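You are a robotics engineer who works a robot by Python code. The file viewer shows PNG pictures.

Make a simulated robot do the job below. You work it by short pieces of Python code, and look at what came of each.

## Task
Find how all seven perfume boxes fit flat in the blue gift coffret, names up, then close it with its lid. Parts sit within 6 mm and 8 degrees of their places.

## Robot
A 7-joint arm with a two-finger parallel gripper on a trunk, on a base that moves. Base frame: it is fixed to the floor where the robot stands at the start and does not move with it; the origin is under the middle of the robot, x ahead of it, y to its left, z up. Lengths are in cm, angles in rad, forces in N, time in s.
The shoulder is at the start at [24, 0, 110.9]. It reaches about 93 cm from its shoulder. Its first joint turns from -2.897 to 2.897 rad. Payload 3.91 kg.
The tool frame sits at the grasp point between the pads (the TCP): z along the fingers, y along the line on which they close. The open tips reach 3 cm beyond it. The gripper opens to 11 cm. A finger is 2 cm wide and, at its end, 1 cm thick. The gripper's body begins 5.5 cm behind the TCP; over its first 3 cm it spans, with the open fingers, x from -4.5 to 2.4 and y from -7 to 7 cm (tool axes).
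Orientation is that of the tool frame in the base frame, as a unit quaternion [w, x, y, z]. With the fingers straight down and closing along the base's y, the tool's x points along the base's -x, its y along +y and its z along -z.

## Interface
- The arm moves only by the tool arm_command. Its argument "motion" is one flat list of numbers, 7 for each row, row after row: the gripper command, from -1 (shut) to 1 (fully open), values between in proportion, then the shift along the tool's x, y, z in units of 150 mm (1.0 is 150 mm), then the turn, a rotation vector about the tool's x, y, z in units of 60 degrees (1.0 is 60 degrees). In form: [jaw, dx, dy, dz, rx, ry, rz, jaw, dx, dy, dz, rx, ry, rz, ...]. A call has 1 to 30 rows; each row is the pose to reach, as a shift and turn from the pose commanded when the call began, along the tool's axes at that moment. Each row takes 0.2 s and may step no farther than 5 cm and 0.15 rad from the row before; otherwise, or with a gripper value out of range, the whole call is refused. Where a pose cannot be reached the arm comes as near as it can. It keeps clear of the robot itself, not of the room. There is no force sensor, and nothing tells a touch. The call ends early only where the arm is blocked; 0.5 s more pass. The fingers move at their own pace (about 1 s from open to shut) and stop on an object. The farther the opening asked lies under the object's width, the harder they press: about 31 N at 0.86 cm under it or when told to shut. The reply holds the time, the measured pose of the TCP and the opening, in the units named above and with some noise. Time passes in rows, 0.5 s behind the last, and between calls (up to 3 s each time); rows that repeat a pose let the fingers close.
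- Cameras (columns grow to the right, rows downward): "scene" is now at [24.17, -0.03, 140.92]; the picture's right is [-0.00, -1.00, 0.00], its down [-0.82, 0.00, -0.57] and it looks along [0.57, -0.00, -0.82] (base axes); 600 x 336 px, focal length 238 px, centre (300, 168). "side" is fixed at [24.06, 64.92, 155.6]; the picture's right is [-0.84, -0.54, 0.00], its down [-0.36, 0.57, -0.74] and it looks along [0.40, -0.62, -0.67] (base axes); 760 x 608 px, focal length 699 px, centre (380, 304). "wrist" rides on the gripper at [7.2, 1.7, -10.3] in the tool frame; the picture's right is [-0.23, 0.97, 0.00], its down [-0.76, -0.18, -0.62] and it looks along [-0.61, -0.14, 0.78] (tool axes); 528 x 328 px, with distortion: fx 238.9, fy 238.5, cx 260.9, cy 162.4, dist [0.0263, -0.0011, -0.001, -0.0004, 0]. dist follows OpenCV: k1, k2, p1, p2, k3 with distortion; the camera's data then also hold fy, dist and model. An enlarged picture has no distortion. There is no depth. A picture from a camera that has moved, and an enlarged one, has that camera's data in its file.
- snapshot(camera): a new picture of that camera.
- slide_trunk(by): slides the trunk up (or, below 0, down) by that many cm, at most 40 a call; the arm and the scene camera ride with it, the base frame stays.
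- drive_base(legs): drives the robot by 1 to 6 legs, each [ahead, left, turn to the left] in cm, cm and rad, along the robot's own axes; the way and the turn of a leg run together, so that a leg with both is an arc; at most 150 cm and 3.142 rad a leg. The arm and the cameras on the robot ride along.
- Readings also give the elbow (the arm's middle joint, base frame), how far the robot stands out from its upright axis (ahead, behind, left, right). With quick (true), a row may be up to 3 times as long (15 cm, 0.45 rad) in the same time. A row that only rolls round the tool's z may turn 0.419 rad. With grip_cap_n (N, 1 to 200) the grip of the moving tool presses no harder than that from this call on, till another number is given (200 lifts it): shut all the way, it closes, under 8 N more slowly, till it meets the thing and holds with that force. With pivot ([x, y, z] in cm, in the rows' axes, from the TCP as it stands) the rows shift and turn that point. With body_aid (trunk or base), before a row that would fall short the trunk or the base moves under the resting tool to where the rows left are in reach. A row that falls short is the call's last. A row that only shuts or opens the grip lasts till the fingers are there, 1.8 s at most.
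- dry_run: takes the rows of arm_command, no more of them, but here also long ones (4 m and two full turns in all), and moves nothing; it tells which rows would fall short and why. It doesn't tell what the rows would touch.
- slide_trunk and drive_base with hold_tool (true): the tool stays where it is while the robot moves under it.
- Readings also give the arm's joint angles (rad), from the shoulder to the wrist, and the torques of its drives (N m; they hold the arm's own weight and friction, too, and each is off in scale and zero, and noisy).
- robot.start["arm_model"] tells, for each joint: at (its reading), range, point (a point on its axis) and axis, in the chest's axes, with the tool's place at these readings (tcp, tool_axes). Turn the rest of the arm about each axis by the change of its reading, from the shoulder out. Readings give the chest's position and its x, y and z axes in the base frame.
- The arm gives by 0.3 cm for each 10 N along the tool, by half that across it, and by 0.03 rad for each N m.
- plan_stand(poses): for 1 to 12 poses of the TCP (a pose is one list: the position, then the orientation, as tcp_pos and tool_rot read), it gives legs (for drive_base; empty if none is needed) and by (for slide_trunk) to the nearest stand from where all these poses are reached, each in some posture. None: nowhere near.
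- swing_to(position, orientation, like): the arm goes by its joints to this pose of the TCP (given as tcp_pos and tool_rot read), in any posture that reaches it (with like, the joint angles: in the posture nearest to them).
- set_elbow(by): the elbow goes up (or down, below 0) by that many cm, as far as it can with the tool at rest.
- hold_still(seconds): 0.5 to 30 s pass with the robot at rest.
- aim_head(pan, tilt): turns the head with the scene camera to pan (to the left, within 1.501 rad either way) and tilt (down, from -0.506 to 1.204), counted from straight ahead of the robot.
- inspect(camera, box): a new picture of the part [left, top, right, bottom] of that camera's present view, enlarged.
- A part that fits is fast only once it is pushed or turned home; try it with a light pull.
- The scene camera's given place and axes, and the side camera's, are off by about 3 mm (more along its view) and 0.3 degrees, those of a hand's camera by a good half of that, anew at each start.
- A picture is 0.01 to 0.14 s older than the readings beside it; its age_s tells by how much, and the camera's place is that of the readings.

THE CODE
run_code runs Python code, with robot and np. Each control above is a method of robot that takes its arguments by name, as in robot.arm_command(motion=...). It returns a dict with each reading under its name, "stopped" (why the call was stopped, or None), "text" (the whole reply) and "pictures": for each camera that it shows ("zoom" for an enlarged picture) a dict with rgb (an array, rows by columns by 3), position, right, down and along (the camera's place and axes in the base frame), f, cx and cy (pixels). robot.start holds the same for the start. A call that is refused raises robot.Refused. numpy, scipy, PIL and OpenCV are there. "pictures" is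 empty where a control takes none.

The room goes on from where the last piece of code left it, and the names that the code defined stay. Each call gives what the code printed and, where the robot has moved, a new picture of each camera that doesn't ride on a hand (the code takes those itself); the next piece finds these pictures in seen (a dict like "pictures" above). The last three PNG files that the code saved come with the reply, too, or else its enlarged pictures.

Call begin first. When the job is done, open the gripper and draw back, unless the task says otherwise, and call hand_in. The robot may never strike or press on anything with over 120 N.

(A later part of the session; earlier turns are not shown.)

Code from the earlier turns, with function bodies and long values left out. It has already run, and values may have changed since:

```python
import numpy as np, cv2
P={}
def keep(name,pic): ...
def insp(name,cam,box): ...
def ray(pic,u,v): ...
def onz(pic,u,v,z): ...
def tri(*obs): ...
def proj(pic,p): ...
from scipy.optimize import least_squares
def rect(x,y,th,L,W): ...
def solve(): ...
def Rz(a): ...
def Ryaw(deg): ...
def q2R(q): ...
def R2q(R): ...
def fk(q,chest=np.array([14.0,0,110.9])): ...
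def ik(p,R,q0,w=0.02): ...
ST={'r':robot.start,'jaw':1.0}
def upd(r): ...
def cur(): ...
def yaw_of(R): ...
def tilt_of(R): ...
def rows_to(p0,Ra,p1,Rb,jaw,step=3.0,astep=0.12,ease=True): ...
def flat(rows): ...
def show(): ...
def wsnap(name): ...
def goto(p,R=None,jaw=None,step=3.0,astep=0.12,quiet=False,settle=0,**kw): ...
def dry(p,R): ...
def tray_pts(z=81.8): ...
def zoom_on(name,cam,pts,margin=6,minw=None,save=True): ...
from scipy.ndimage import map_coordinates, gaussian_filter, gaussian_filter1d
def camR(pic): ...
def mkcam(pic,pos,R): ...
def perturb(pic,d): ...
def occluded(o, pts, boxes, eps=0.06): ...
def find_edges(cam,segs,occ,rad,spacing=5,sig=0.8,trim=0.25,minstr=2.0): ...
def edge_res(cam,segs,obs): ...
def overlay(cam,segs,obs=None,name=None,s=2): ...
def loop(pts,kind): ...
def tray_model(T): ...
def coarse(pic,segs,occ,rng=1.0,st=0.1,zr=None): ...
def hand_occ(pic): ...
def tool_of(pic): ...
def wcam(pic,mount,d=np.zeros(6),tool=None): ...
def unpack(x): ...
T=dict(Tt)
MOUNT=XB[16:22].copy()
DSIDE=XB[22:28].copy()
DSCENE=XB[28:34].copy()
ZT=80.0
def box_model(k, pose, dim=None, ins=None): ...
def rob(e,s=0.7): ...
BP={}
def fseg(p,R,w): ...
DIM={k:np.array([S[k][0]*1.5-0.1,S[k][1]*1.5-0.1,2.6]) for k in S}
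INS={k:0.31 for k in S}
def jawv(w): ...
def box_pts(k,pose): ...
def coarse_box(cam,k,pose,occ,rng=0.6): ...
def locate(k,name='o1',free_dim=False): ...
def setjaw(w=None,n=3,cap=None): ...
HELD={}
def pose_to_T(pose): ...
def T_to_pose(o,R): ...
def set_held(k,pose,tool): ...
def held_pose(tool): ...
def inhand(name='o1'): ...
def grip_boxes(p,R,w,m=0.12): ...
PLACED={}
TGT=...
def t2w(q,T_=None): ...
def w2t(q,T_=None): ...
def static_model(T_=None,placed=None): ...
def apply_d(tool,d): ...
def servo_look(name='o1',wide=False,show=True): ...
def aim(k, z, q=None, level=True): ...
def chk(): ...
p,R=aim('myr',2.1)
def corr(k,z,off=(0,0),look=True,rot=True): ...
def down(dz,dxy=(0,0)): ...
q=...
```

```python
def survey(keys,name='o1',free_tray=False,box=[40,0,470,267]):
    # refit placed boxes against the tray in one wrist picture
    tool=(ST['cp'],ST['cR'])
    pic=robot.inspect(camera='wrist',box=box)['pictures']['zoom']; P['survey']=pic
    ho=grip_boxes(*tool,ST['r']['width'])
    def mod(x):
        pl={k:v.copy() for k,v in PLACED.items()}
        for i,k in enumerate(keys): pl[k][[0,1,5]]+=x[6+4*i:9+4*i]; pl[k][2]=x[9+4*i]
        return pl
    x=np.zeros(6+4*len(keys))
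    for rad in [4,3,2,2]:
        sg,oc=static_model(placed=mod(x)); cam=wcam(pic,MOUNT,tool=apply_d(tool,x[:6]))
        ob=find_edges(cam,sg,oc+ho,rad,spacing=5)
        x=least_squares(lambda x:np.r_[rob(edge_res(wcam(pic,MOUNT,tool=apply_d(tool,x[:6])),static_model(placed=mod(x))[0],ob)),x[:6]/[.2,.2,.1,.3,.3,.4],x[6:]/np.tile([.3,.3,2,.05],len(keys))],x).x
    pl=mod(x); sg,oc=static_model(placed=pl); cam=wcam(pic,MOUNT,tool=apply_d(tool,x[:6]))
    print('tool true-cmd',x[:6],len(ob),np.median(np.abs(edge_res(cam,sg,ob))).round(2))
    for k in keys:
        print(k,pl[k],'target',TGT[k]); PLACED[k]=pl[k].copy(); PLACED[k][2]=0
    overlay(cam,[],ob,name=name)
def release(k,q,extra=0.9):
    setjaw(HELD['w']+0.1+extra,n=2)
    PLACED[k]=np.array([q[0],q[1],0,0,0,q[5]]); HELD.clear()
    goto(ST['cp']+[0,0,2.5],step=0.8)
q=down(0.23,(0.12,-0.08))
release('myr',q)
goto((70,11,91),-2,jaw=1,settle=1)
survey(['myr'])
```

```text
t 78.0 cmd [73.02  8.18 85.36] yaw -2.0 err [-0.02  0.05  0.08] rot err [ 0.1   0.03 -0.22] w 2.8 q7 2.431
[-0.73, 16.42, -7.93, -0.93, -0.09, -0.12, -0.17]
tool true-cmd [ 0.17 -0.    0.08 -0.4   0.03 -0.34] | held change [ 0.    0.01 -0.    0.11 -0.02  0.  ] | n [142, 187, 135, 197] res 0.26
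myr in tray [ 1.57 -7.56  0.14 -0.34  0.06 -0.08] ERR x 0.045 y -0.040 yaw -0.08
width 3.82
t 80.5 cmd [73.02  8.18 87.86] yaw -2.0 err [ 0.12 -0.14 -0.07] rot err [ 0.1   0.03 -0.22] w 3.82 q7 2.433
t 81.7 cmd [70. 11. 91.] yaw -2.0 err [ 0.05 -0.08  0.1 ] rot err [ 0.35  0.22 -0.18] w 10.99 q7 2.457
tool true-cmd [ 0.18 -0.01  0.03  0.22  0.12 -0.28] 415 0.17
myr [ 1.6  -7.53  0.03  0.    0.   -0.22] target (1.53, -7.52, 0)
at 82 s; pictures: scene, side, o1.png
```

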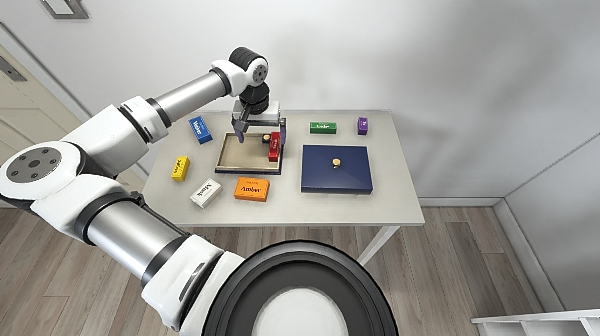

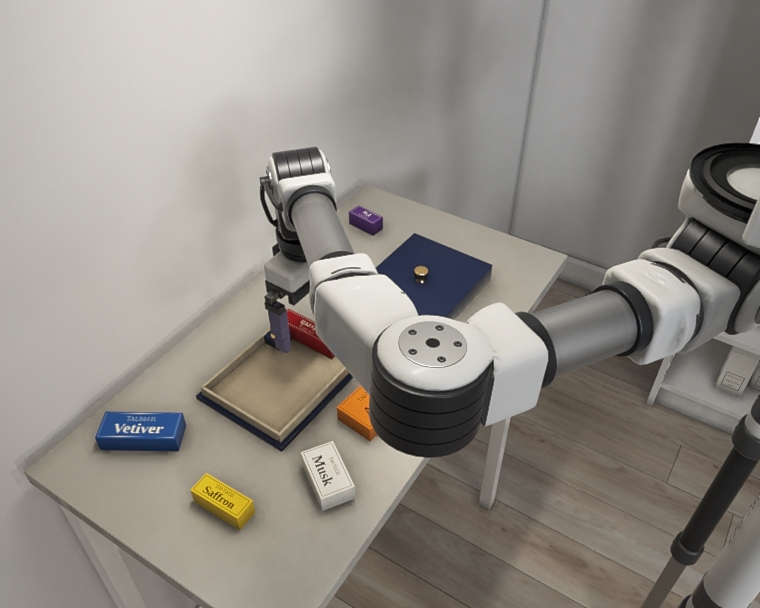

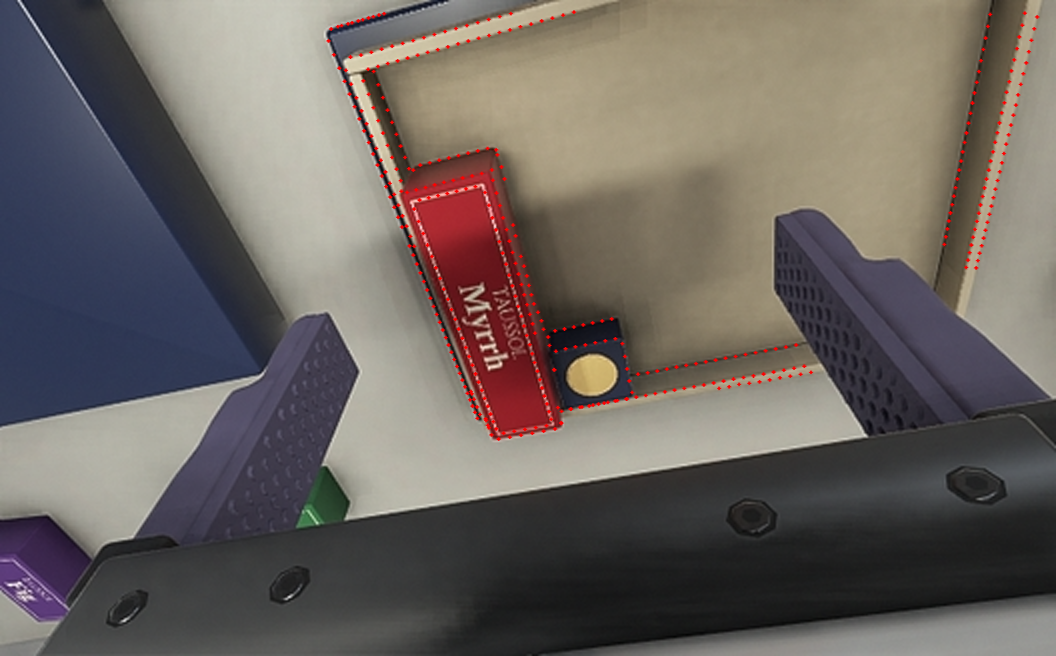

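```python
b=BP['vet']
dry((b[0],b[1],90),b[5])
goto((b[0]-3,b[1]-3,91),b[5],jaw=jawv(6.2))
goto((b[0],b[1],87.3),b[5],step=1.5,settle=1)
b=locate('vet',free_dim=True)
```

```text
every row is in reach
t 84.2 cmd [78.25 31.12 91.  ] yaw 31.5 err [ 0.12 -0.11  0.11] rot err [ 0.19  0.17 -0.15] w 6.19 q7 2.492
t 85.8 cmd [81.25 34.12 87.3 ] yaw 31.5 err [0.2  0.21 0.12] rot err [ 0.19  0.17 -0.26] w 6.19 q7 2.641
vet fit [81.06 34.   79.98 31.57 10.37  4.4   2.6   0.32] was [81.25 34.12 80.    0.    0.   31.47] 257 0.16
at 86 s; pictures: scene, side, o1.png
```

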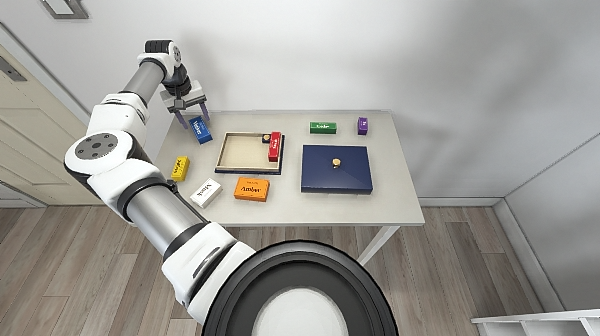

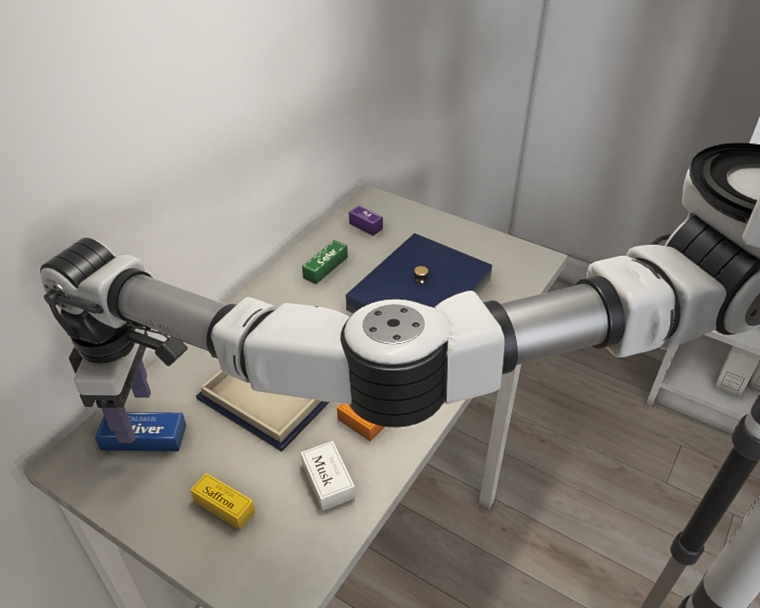

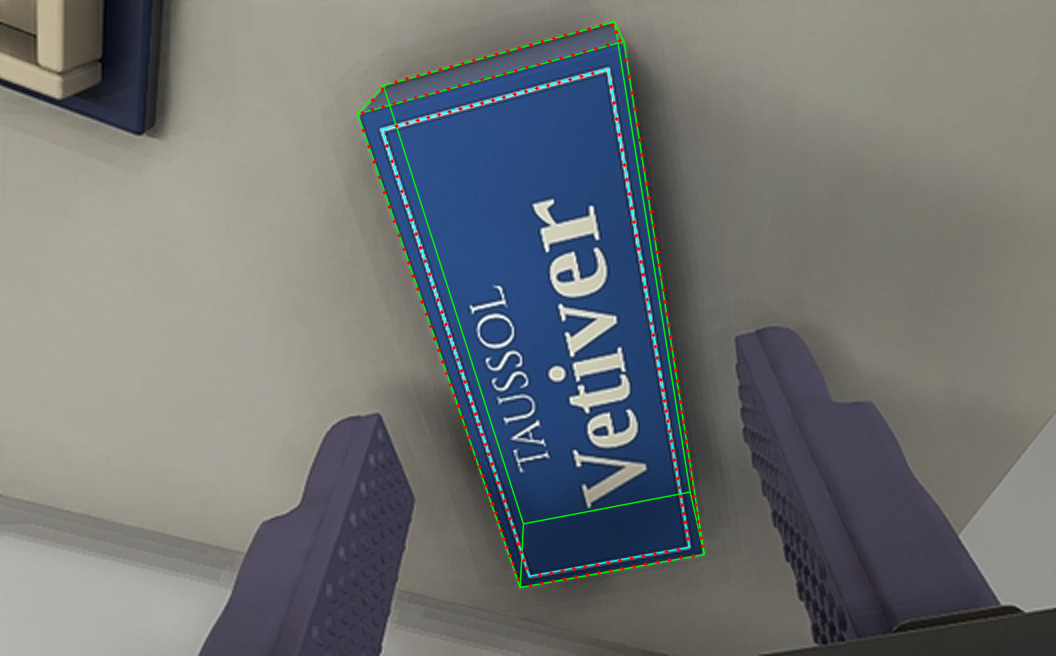

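```python
def pick(k,psi,depth,wexp):
    b=BP[k]
    goto((b[0],b[1],82.6+3-depth),psi,step=1.0,settle=1)
    setjaw(None,n=2)
    w=ST['r']['width']; assert abs(w-wexp)<0.3,w
    set_held(k,b,(ST['cp'],ST['cR'])); HELD['w']=w
    goto(ST['cp']+[0,0,0.5],step=0.3); chk(); inhand()
    goto(ST['cp']+[0,0,3.7],step=0.7); chk(); inhand()
pick('vet',b[5],1.5,4.3)
ST['yawgoal']=90
p,R=aim('vet',3.5); print(p,yaw_of(R))
goto(p,R,step=1.5,astep=0.08,settle=1); chk()
q=servo_look()
```

```text
t 87.3 cmd [81.06 34.   84.1 ] yaw 31.6 err [0.02 0.11 0.19] rot err [ 0.19  0.17 -0.25] w 6.19 q7 2.637
width 4.31
t 89.3 cmd [81.06 34.   84.6 ] yaw 31.6 err [0.14 0.1  0.08] rot err [ 0.19  0.17 -0.25] w 4.31 q7 2.635
in hand vet change [ 0.    0.05 -0.03  0.37  0.33  0.07] t [-0.02  0.04  4.14] 229 0.17
t 91.3 cmd [81.06 34.   88.3 ] yaw 31.6 err [0.03 0.02 0.19] rot err [ 0.19  0.17 -0.25] w 4.31 q7 2.627
in hand vet change [ 0.01 -0.01 -0.01 -0.11 -0.21  0.04] t [-0.03  0.03  4.16] 230 0.09
[73.29 14.93 88.4 ] 87.6622206564231
t 95.1 cmd [73.29 14.93 88.4 ] yaw 87.7 err [ 0.06  0.15 -0.14] rot err [ 0.12 -0.12 -0.09] w 4.31 q7 1.03
tool true-cmd [ 0.04 -0.16  0.27  0.37  0.29 -0.17] | held change [-0.    0.   -0.   -0.01  0.06 -0.01] | n [314, 200, 310, 203] res 0.41
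vet in tray [ 1.53 -0.9   3.77  0.34  0.36 89.81] ERR x 0.025 y -0.128 yaw -0.19
at 95 s; pictures: scene, side, o1.png
```

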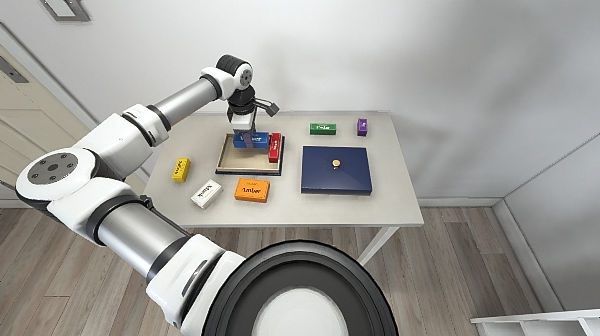

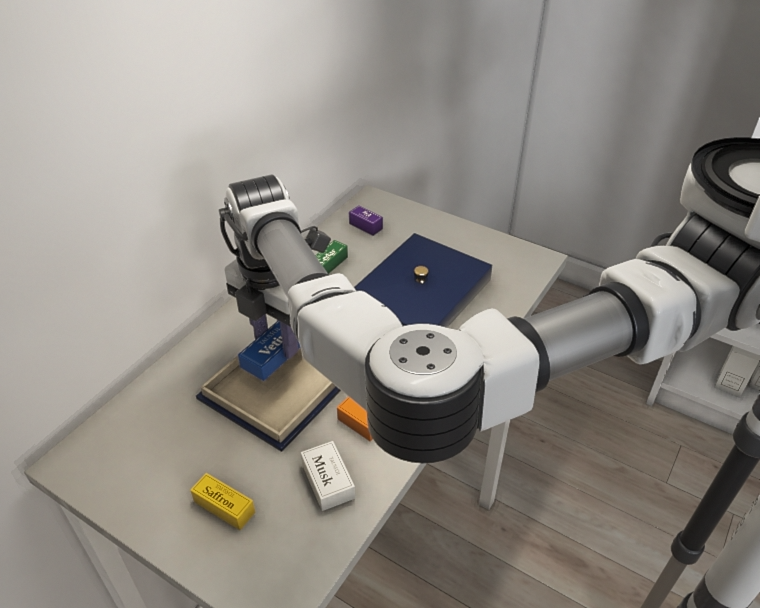

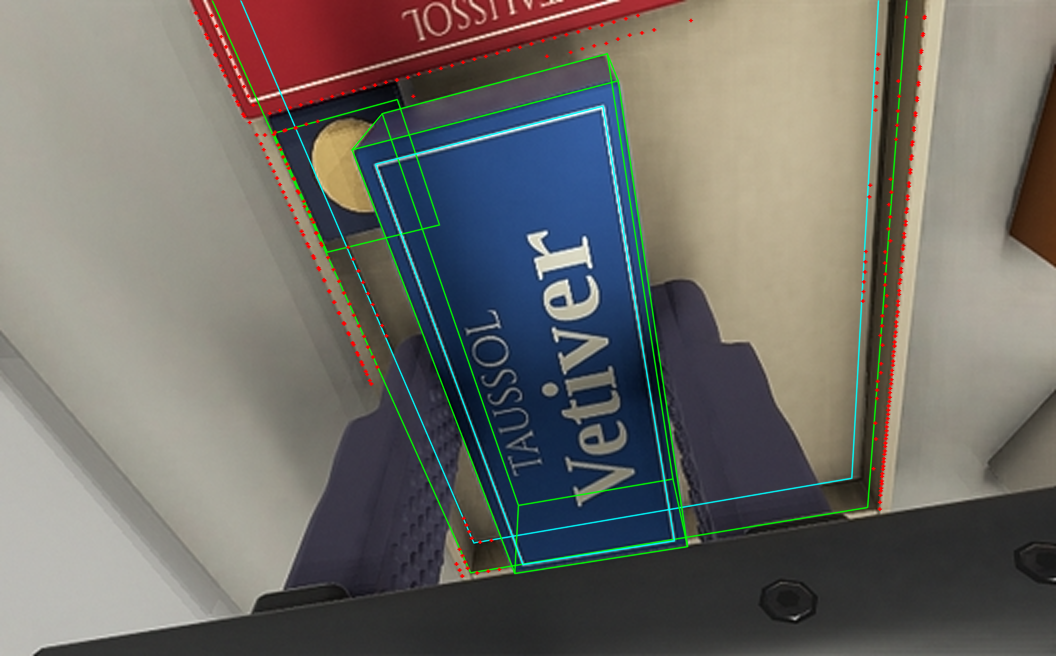

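```python
q=servo_look(wide=True)
```

```text
tool true-cmd [ 0.23  0.2  -0.15  0.45  0.23 -0.16] | held change [-0.    0.    0.   -0.01  0.06 -0.  ] | n [371, 200, 375, 203] res 0.23
vet in tray [ 1.7  -0.53  3.35  0.42  0.36 89.82] ERR x 0.202 y 0.244 yaw -0.18
at 95 s; pictures: o1.png
```

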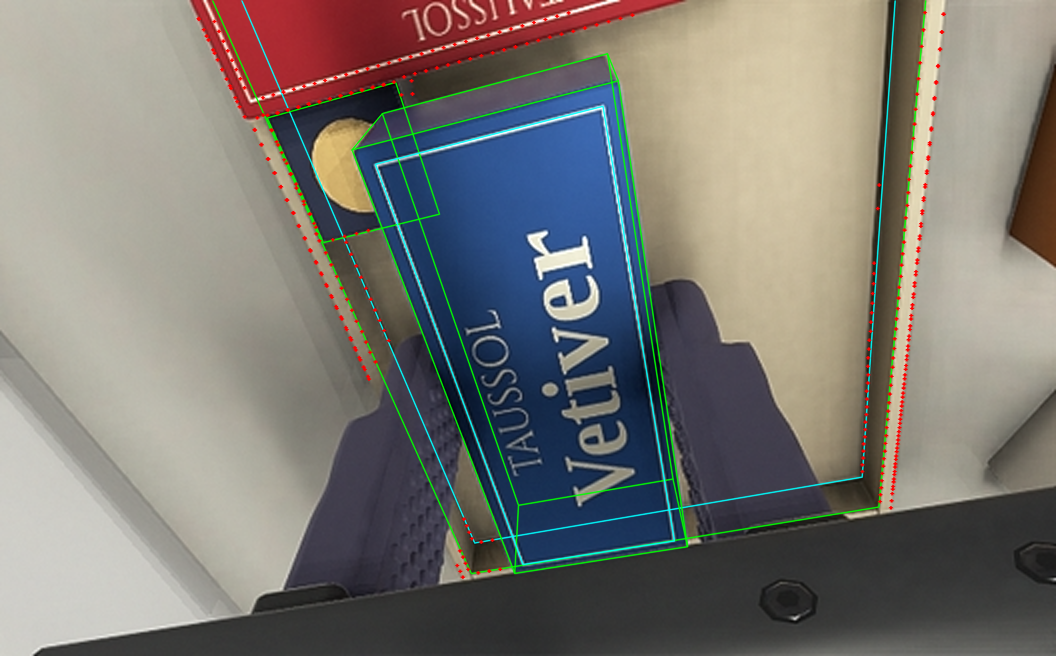

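```python
def cross(camname='scene',name='o2'):
    k=HELD.get('k')
    if camname=='scene': ST['scene']=robot.snapshot(camera='scene')['pictures']['scene']
    pic=zoom_on('cx',camname,np.r_[tray_pts(80),tray_pts(85)],margin=1,save=False)
    d0=DSCENE if camname=='scene' else DSIDE
    sg,oc=static_model(); tl=ST['true'] if k else (ST['cp'],ST['cR']); ho=grip_boxes(*tl,ST['r']['width'])+[(tl[0]+tl[1]@[7.2,1.7,-11],tl[1],(3,3,3))]
    hp=held_pose(tl) if k else None
    hoc=box_model(k,hp)[1] if k else []
    x=np.r_[d0,0,0,0]; x[:3]-=coarse(perturb(pic,d0),sg,oc+ho+hoc,0.6,0.05,zr=0)
    hm=lambda x: box_model(k,hp+[x[6],x[7],0,0,0,x[8]])
    for rad in [3,2,2]:
        cam=perturb(pic,x[:6]); o1=find_edges(cam,sg,oc+ho+hoc,rad,spacing=5)
        o2=find_edges(cam,hm(x)[0],oc+ho+hm(x)[1],rad+0.5,spacing=4) if k else None
        x=least_squares(lambda x:np.r_[rob(edge_res(perturb(pic,x[:6]),sg,o1)),rob(edge_res(perturb(pic,x[:6]),hm(x)[0],o2)) if k else [],(x[:6]-d0)/.2,x[6:]/[.5,.5,2]],x).x
    print(camname,'cam shift',x[:6]-d0,'held offset vs wrist estimate',x[6:],len(o1),len(o2) if k else 0)
    overlay(perturb(pic,x[:6]),[],np.r_[o1,o2] if k else o1,name=name,s=2 if camname=='scene' else 1.5)
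def corr(k,z,off=(0,0),look=True):
    tg=TGT[k]; tl=ST['true']; q=w2t(held_pose(tl))
    d=Rz(np.radians(T['th']))@np.array([tg[0]+off[0]-q[0],tg[1]+off[1]-q[1],z-q[2]])
    dyaw=(tg[2]-q[5]+90)%180-90
    goto(ST['cp']+d,Rz(np.radians(dyaw))@ST['cR'],step=0.4,settle=1); chk()
    if look: return servo_look(wide=True)
def down(dz,dxy=(0,0)):
    d=Rz(np.radians(T['th']))@np.array([dxy[0],dxy[1],-dz])
    goto(ST['cp']+d,step=0.3,settle=1); chk(); print(ST['r']['joint torques']); return servo_look(wide=True)
q=corr('vet',2.9,off=(-0.2,0.2))
cross()
```

```text
t 95.7 cmd [72.89 14.9  87.95] yaw 87.8 err [ 0.16  0.16 -0.02] rot err [ 0.12 -0.12 -0.27] w 4.31 q7 1.025
tool true-cmd [ 0.33  0.43 -0.03  0.41  0.48 -0.35] | held change [-0.   -0.    0.   -0.01  0.01  0.01] | n [323, 199, 322, 202] res 0.27
vet in tray [ 1.37 -0.34  3.02  0.35  0.63 89.82] ERR x -0.134 y 0.434 yaw -0.18
scene cam shift [ 0.12 -0.05 -0.    0.14  0.1   0.04] held offset vs wrist estimate [-0.08  0.01  0.3 ] 821 164
at 96 s; pictures: scene, side, o1.png, o2.png
```

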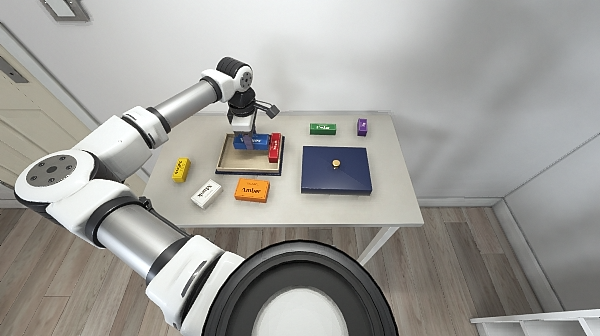

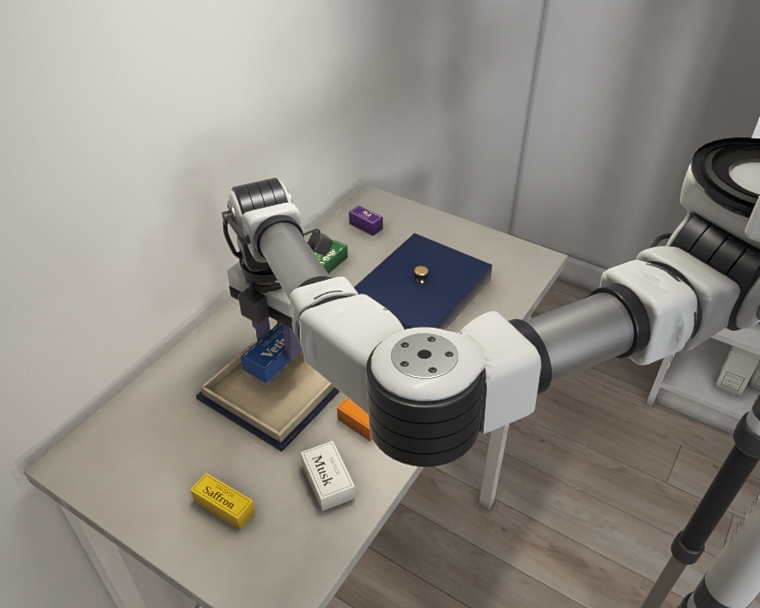

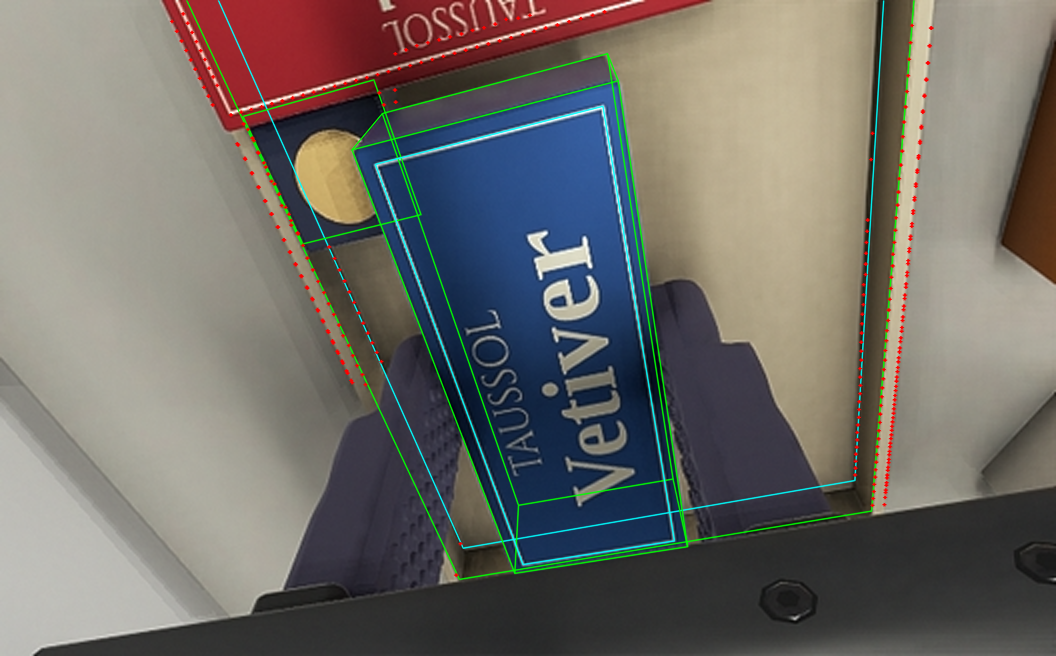

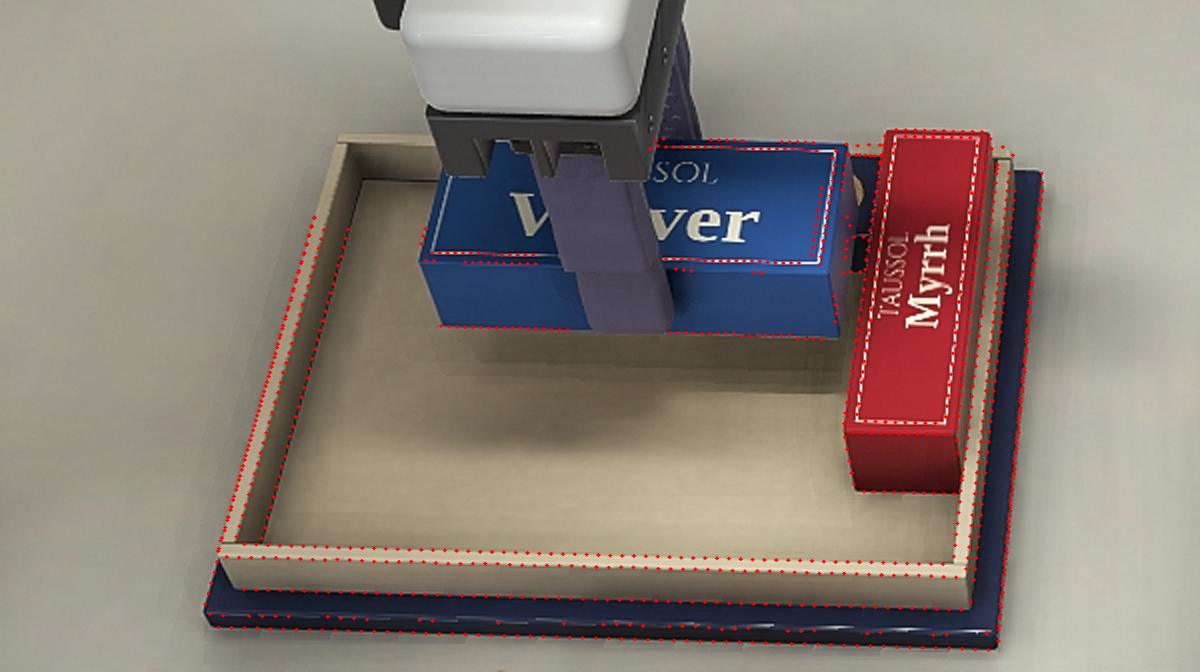

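```python
import time
def coarse2(cam,segs,occ,rng=0.5,st=0.04,zr=0.0,sig=1.0):
    img=cam['rgb'].astype(float); H,W=img.shape[:2]
    gx=gaussian_filter(img,(sig,sig,0),order=(0,1,0)); gy=gaussian_filter(img,(sig,sig,0),order=(1,0,0)); g=img.sum(2)/1.73
    hxx=gaussian_filter(g,sig*1.2,order=(0,2));hyy=gaussian_filter(g,sig*1.2,order=(2,0));hxy=gaussian_filter(g,sig*1.2,order=(1,1))
    X=[];N=[];K=[]
    for A,Bp,k in segs:
        if ((A-cam['position'])@cam['along']<2) or ((Bp-cam['position'])@cam['along']<2): continue
        n=max(3,int(np.linalg.norm(Bp-A)/0.35)); x=A+np.linspace(.08,.92,n)[:,None]*(Bp-A); uv=proj(cam,x)
        x=x[~occluded(cam['position'],x,occ)&(uv[:,0]>8)&(uv[:,0]<W-8)&(uv[:,1]>8)&(uv[:,1]<H-8)]
        a,b=proj(cam,np.array([A,Bp])); t=(b-a)/np.linalg.norm(b-a)
        X+=list(x);N+=[[-t[1],t[0]]]*len(x);K+=[{'step':0,'dark':1,'light':-1}[k]]*len(x)
    X=np.array(X);N=np.array(N);K=np.array(K); gr=np.arange(-rng,rng+1e-6,st); res=[]
    for dz in (np.arange(-zr,zr+1e-6,0.05) if zr else [0]):
        D=np.array([[a,b,dz] for a in gr for b in gr])
        uv=proj(cam,(X[None]+D[:,None]).reshape(-1,3)).reshape(len(D),-1,2); u=np.floor(uv[...,0]).astype(int).clip(0,W-1);v=np.floor(uv[...,1]).astype(int).clip(0,H-1)
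        nx,ny=N[None,:,0],N[None,:,1]
        s1=np.linalg.norm(gx[v,u]*nx[...,None]+gy[v,u]*ny[...,None],axis=2)
        s2=np.maximum(0,K[None]*(hxx[v,u]*nx*nx+2*hxy[v,u]*nx*ny+hyy[v,u]*ny*ny))
        s=np.where(K[None]==0,np.sqrt(s1/20).clip(0,1.3),2*np.sqrt(s2/12).clip(0,1.3)).sum(1)
        k=s.argmax(); res.append((s[k],D[k]))
    return max(res,key=lambda r:r[0])[1]
def inflate(bs,m): return [(c,R_,np.array(h)+m) for c,R_,h in bs]
def hand_all(tl,w): return grip_boxes(*tl,w)+[(tl[0]+tl[1]@[7.8,1.8,-11.5],tl[1],(3,3,3)),(tl[0]+tl[1]@[0,0,-20],tl[1],(6,6,10))]
def look(fit=(),use_scene=True,show=True,zr=0.2):
    k=HELD.get('k'); w=ST['r']['width']
    wp=robot.inspect(camera='wrist',box=[50,0,460,255])['pictures']['zoom']; P['lw']=wp
    pm,Rm=tool_of(wp); tool=((pm+ST['cp'])/2,Rm)
    def mod(x):
        pl={a:v.copy() for a,v in PLACED.items()}
        for i,a in enumerate(fit): pl[a][[0,1,5,2]]+=x[18+4*i:22+4*i]
        return pl
    x=np.zeros(18+4*len(fit)); sg,oc=static_model()
    hl=(held_pose(tool) if k else None)
    def held_w(x):
        tl=apply_d(tool,x[:6]); o,R=pose_to_T(hl+x[6:12]); dR=tl[1]@tool[1].T
        return T_to_pose(tl[0]+dR@(o-tool[0]),dR@R)
    hm=lambda x: box_model(k,held_w(x)) if k else ([],[])
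    x[:3]=-coarse2(wcam(wp,MOUNT,tool=tool),sg,oc+grip_boxes(*tool,w,m=0.3)+inflate(hm(x)[1],0.3),0.48,0.04,zr=zr)
    if use_scene:
        ST['scene']=robot.snapshot(camera='scene')['pictures']['scene']
        sp=zoom_on('ls','scene',np.r_[tray_pts(80),tray_pts(85)],margin=1,save=False)
        x[12:18]=DSCENE; x[12:15]-=coarse2(perturb(sp,DSCENE),sg,oc+hand_all(tool,w)+inflate(hm(x)[1],0.2),0.6,0.04)
    for rad in [3,2.5,2,2]:
        tl=apply_d(tool,x[:6]); sg,oc=static_model(placed=mod(x)); hs,hoc=hm(x); ho=hand_all(tl,w)
        cw=wcam(wp,MOUNT,tool=tl); gb=grip_boxes(*tl,w)
        ow=find_edges(cw,sg,oc+gb+inflate(hoc,0.08),rad,spacing=6); ohw=find_edges(cw,hs,oc+gb+hoc,rad,spacing=6)
        if use_scene:
            cs_=perturb(sp,x[12:18]); os_=find_edges(cs_,sg,oc+inflate(ho,0.15)+inflate(hoc,0.08),rad,spacing=7); ohs=find_edges(cs_,hs,oc+inflate(ho,0.15)+hoc,rad+0.5,spacing=5)
        def f(x):
            sg=static_model(placed=mod(x))[0] if fit else sg0; hs=hm(x)[0]; cw=wcam(wp,MOUNT,tool=apply_d(tool,x[:6]))
            r=[rob(edge_res(cw,sg,ow)),rob(edge_res(cw,hs,ohw))]
            if use_scene: c=perturb(sp,x[12:18]); r+=[rob(edge_res(c,sg,os_)),rob(edge_res(c,hs,ohs)),(x[12:18]-DSCENE)/.15]
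            else: r.append(x[12:18])
            return np.r_[np.concatenate(r),x[:6]/[.2,.2,.1,.05,.05,.15],x[6:12]/[.1,.1,.05,.5,.5,.5],x[18:]/np.tile([.3,.3,2,.05],len(fit))]
        sg0=sg; x=least_squares(f,x).x
    tl=apply_d(tool,x[:6]); ST['true']=tl; pl=mod(x); sg=static_model(placed=pl)[0]; hs=hm(x)[0]; cw=wcam(wp,MOUNT,tool=tl)
    md=lambda c,s,o: '%d/%.2f'%(len(o),np.median(np.abs(edge_res(c,s,o)))) if len(o) else '-'
    msg='wrist '+md(cw,sg,ow)+' '+md(cw,hs,ohw)
    if use_scene: c=perturb(sp,x[12:18]); msg+=' scene '+md(c,sg,os_)+' '+md(c,hs,ohs)
    print(' true-cmd',tl[0]-ST['cp'],'rot',x[3:6],'held chg',x[6:12],msg)
    for a in fit: print('  ',a,pl[a],'target',TGT[a]); PLACED[a]=pl[a].copy(); PLACED[a][2]=0
    q=None
    if k:
        hw=held_w(x); set_held(k,hw,tl); q=w2t(hw); tg=TGT[k]
        print(' ',k,'in tray',q,'ERR x %.3f y %.3f yaw %.2f'%(q[0]-tg[0],q[1]-tg[1],(q[5]-tg[2]+90)%180-90))
    if show:
        overlay(cw,sg[:4]+sg[24:28],np.r_[ow,ohw],name='o1')
        if use_scene: overlay(c,[],np.r_[os_,ohs],name='o2')
    return q
servo_look=lambda wide=True: look()
t=time.time(); q=look(); print(time.time()-t)
```

```text
 true-cmd [ 0.21  0.2  -0.03] rot [ 0.02  0.01 -0.1 ] held chg [ 0.    0.01  0.   -0.   -0.02 -0.05] wrist 353/0.32 182/0.11 scene 628/0.21 152/0.25
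  vet in tray [ 1.31 -0.59  3.03  0.08 -0.03 89.82] ERR x -0.193 y 0.184 yaw -0.18
8.06358551979065
at 96 s; pictures: o1.png, o2.png
```

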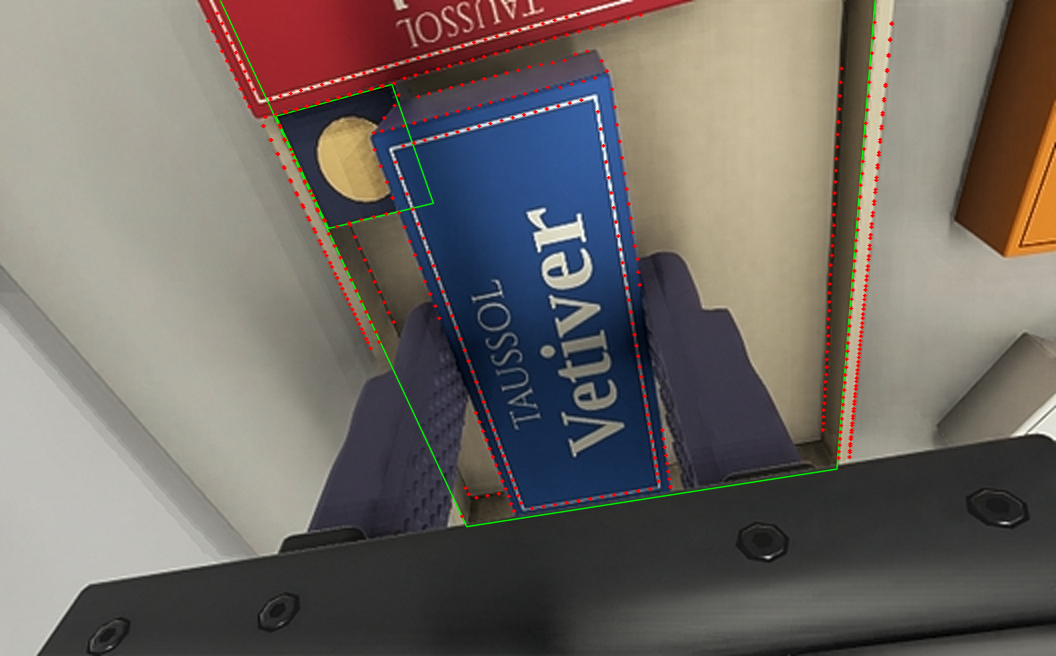

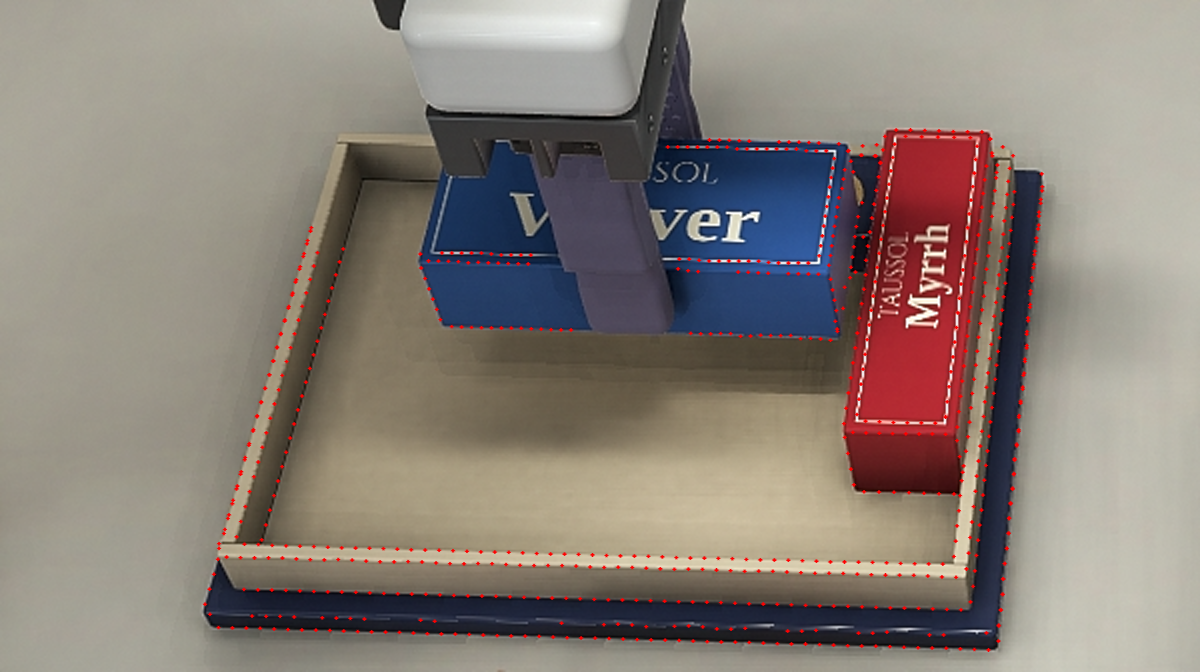

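```python
q=down(2.55)
q=corr('vet',0.25,off=(-0.02,0.02))
```

```text
t 98.5 cmd [72.89 14.9  85.4 ] yaw 87.8 err [ 0.01  0.02 -0.02] rot err [ 0.12 -0.12 -0.27] w 4.31 q7 1.021
[-0.91, 17.19, -8.08, -0.45, -0.03, -0.07, -0.2]
 true-cmd [ 0.08  0.16 -0.07] rot [ 0.03 -0.    0.01] held chg [ 0.01  0.01  0.   -0.07 -0.14  0.04] wrist 294/0.24 165/0.09 scene 593/0.22 122/0.31
  vet in tray [ 1.18 -0.62  0.43  0.   -0.14 89.81] ERR x -0.316 y 0.147 yaw -0.19
t 99.1 cmd [73.18 14.76 85.22] yaw 88.0 err [ 0.07  0.09 -0.23] rot err [ 0.11 -0.12  0.02] w 4.31 q7 1.014
 true-cmd [ 0.1   0.16 -0.14] rot [ 0.02  0.   -0.22] held chg [-0.   -0.01  0.01 -0.09  0.03 -0.01] wrist 289/0.22 162/0.11 scene 610/0.23 117/0.34
  vet in tray [ 1.5  -0.75  0.19 -0.   -0.21 90.24] ERR x -0.003 y 0.022 yaw 0.24
at 99 s; pictures: scene, side, o1.png, o2.png
```

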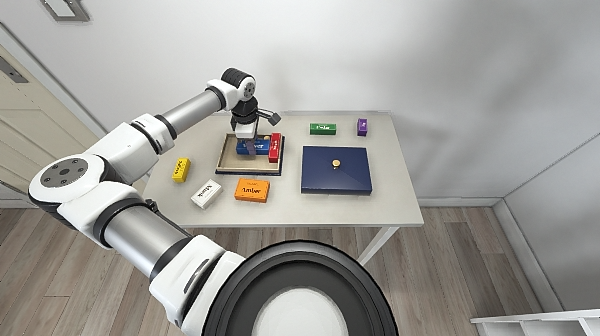

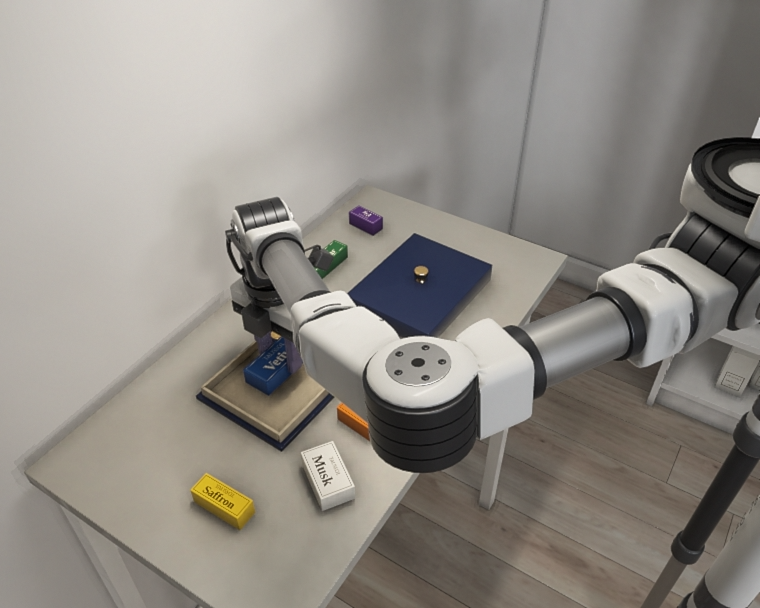

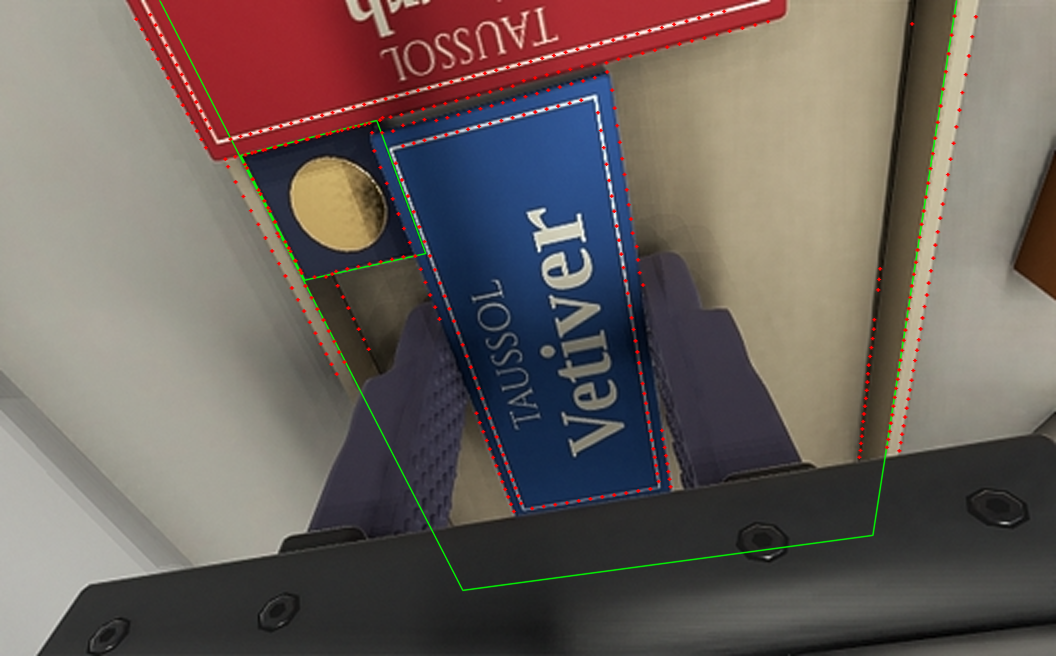

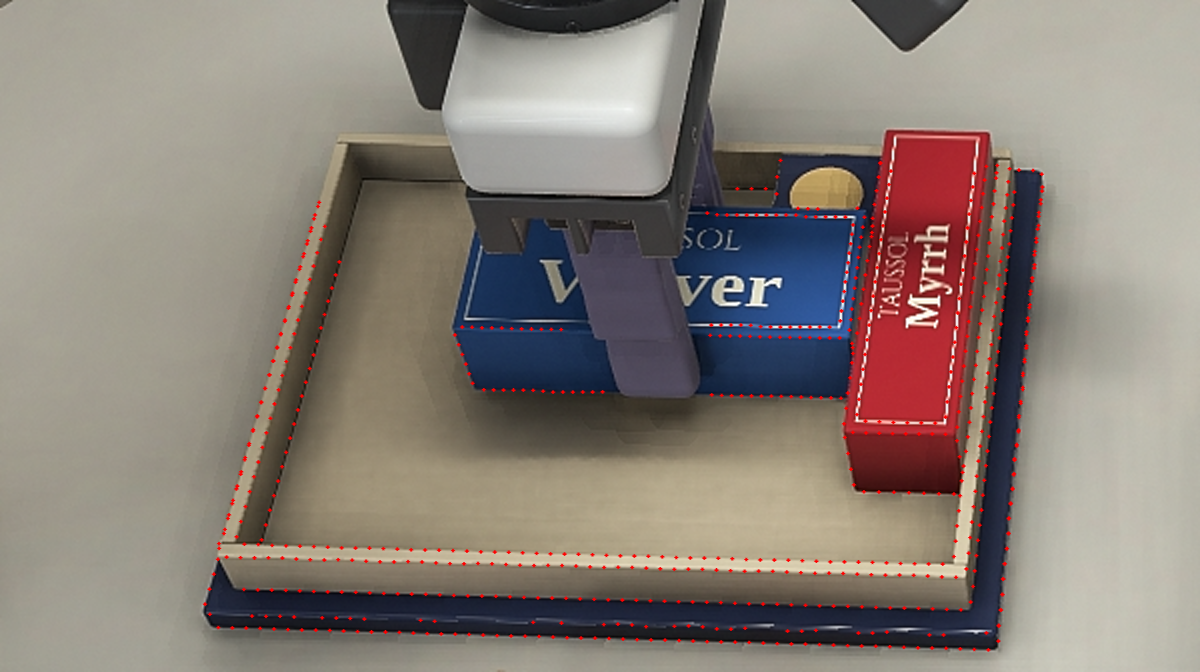

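```python
q=corr('vet',0.03,off=(0,-0.03))
release('vet',q)
goto((71,12,91),88,jaw=1,settle=1)
look(fit=['myr','vet'])
```

```text
t 99.6 cmd [73.18 14.71 85.06] yaw 87.8 err [0.06 0.14 0.01] rot err [ 0.03 -0.04  0.26] w 4.31 q7 1.014
 true-cmd [ 0.13  0.2  -0.08] rot [ 0.03 -0.   -0.09] held chg [ 0.    0.01 -0.01  0.07 -0.09 -0.01] wrist 284/0.25 160/0.09 scene 609/0.23 120/0.35
  vet in tray [ 1.53 -0.76  0.08 -0.13 -0.26 90.25] ERR x 0.035 y 0.009 yaw 0.25
width 5.32
t 102.1 cmd [73.18 14.71 87.56] yaw 87.8 err [-0.04  0.08  0.03] rot err [ 0.19 -0.21 -0.06] w 5.32 q7 1.021
t 103.4 cmd [71. 12. 91.] yaw 88.0 err [ 0.09  0.15 -0.06] rot err [ 0.32 -0.01 -0.11] w 10.97 q7 0.925
 true-cmd [ 0.18  0.22 -0.13] rot [-0.03  0.01 -0.07] held chg [ 0.  0. -0.  0. -0. -0.] wrist 670/0.17 - scene 773/0.22 -
   myr [ 1.58 -7.52  0.04  0.    0.   -0.02] target (1.53, -7.52, 0)
   vet [ 1.55 -0.83  0.02  0.    0.   89.92] target (1.5, -0.77, 90)
at 103 s; pictures: scene, side, o1.png, o2.png
```

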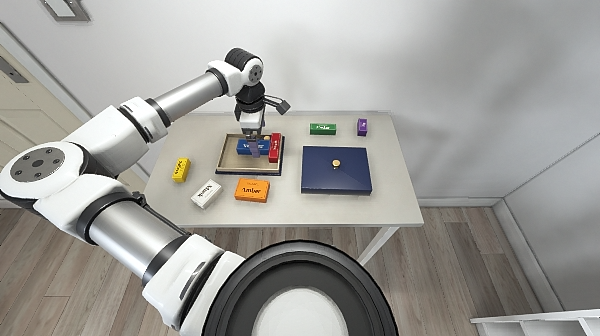

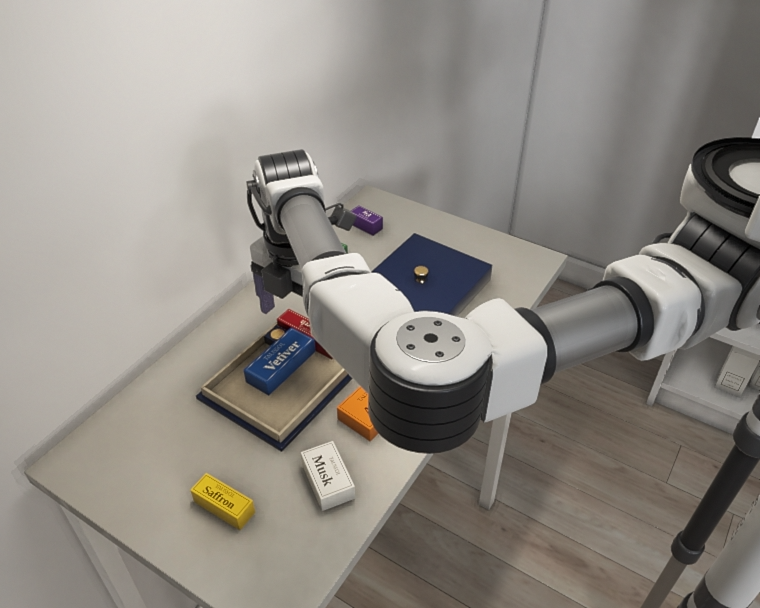

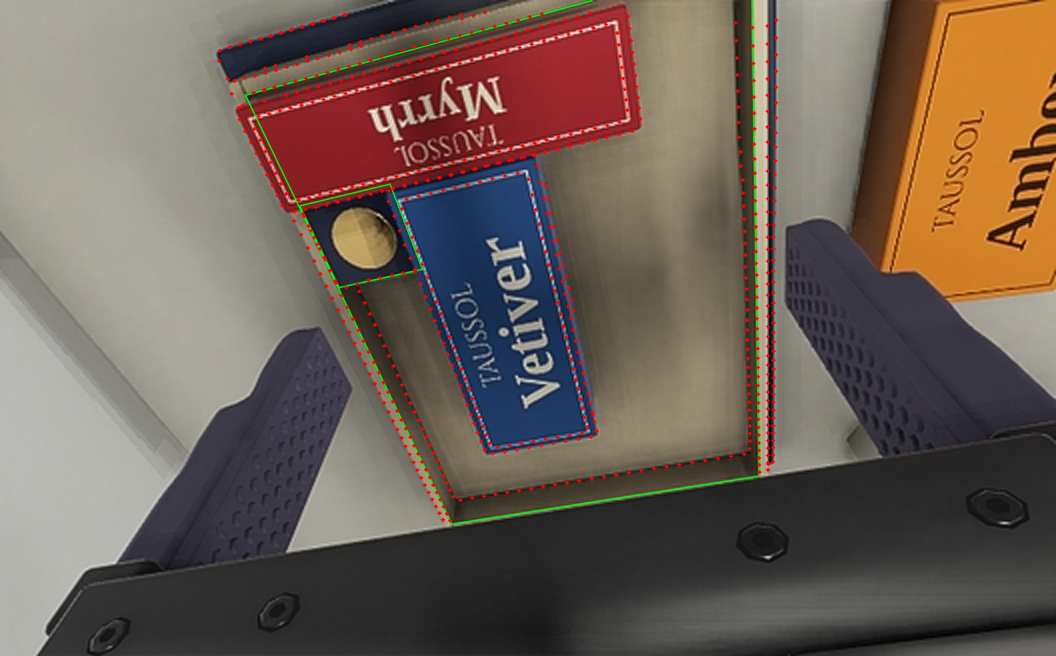

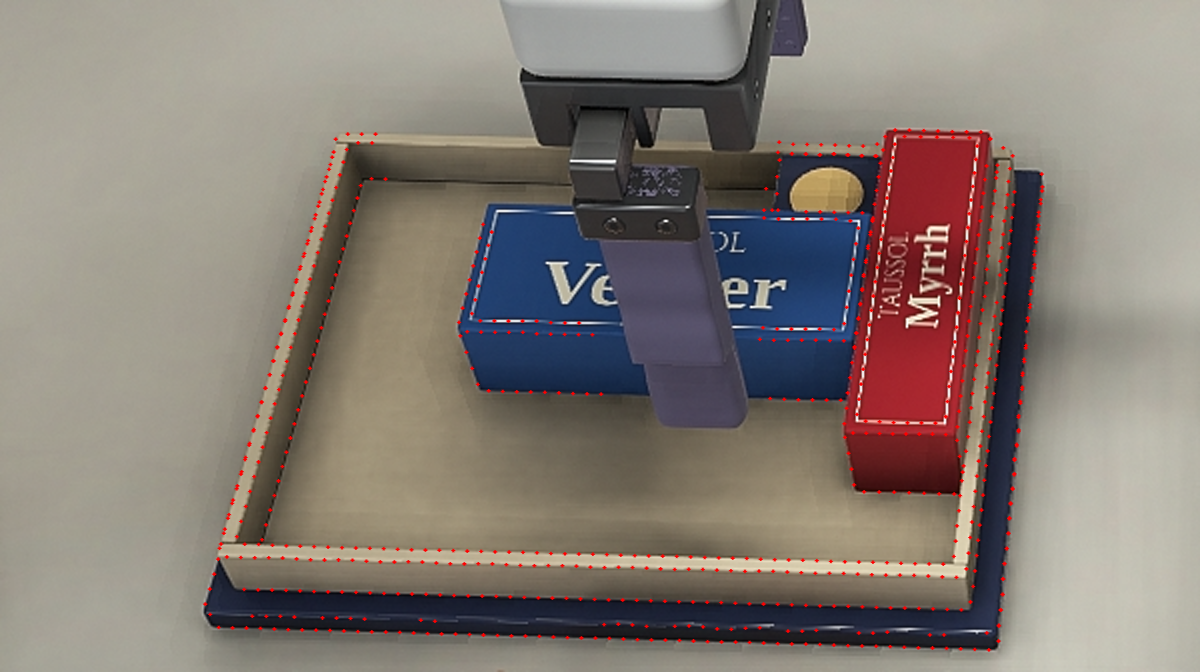

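```python
def locate(k,name='o1',free_dim=False):
    pic=zoom_on('loc','wrist',box_pts(k,BP[k]),margin=14,save=False)
    pm,Rm=tool_of(pic); tool=((pm+ST['cp'])/2,Rm)
    cam=wcam(pic,MOUNT,tool=tool); ho=grip_boxes(*tool,pic['width'])
    pose=BP[k].copy(); sg,oc=box_model(k,pose); pose[:3]+=coarse2(cam,sg,oc+ho,0.6,0.04,zr=0.2,sig=1.5)
    x=np.r_[pose[[0,1,2,5]],DIM[k],INS[k]]
    mod=lambda x: box_model(k,[x[0],x[1],x[2],0,0,x[3]],x[4:7],x[7])
    for rad in [5,4,3,2.5]:
        sg,oc=mod(x); ob=find_edges(cam,sg,oc+ho,rad,spacing=6)
        x=least_squares(lambda x:np.r_[rob(edge_res(cam,mod(x)[0],ob)),(x[2]-ZT)/0.1,(x[4:]-np.r_[DIM[k],INS[k]])/(0.1 if free_dim else 0.002)],x).x
    print(k,'fit',x,'was',BP[k],len(ob),np.median(np.abs(edge_res(cam,mod(x)[0],ob))).round(2))
    overlay(cam,mod(x)[0],ob,name=name)
    off=tool[0]-ST['cp']
    BP[k]=np.array([x[0]-off[0],x[1]-off[1],x[2]-off[2],0,0,x[3]]); print('in command frame',BP[k])
    return BP[k]
b=BP['saf']
goto((b[0],b[1],91),b[5]+90,jaw=jawv(9.2))
goto((b[0],b[1],86.6),step=1.2,settle=1)
b=locate('saf')
```

```text
t 106.0 cmd [65.1  36.24 91.  ] yaw 90.9 err [-0.    0.1   0.01] rot err [-0.08 -0.24 -0.29] w 9.14 q7 1.48
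t 107.5 cmd [65.1  36.24 86.6 ] yaw 90.9 err [0.01 0.08 0.04] rot err [-0.16 -0.16 -0.29] w 9.14 q7 1.473
saf fit [65.14 36.09 80.04  0.94  7.4   2.9   2.6   0.31] was [65.1  36.24 80.    0.    0.    0.94] 366 0.41
in command frame [65.14 36.13 79.94  0.    0.    0.94]
at 108 s; pictures: scene, side, o1.png
```

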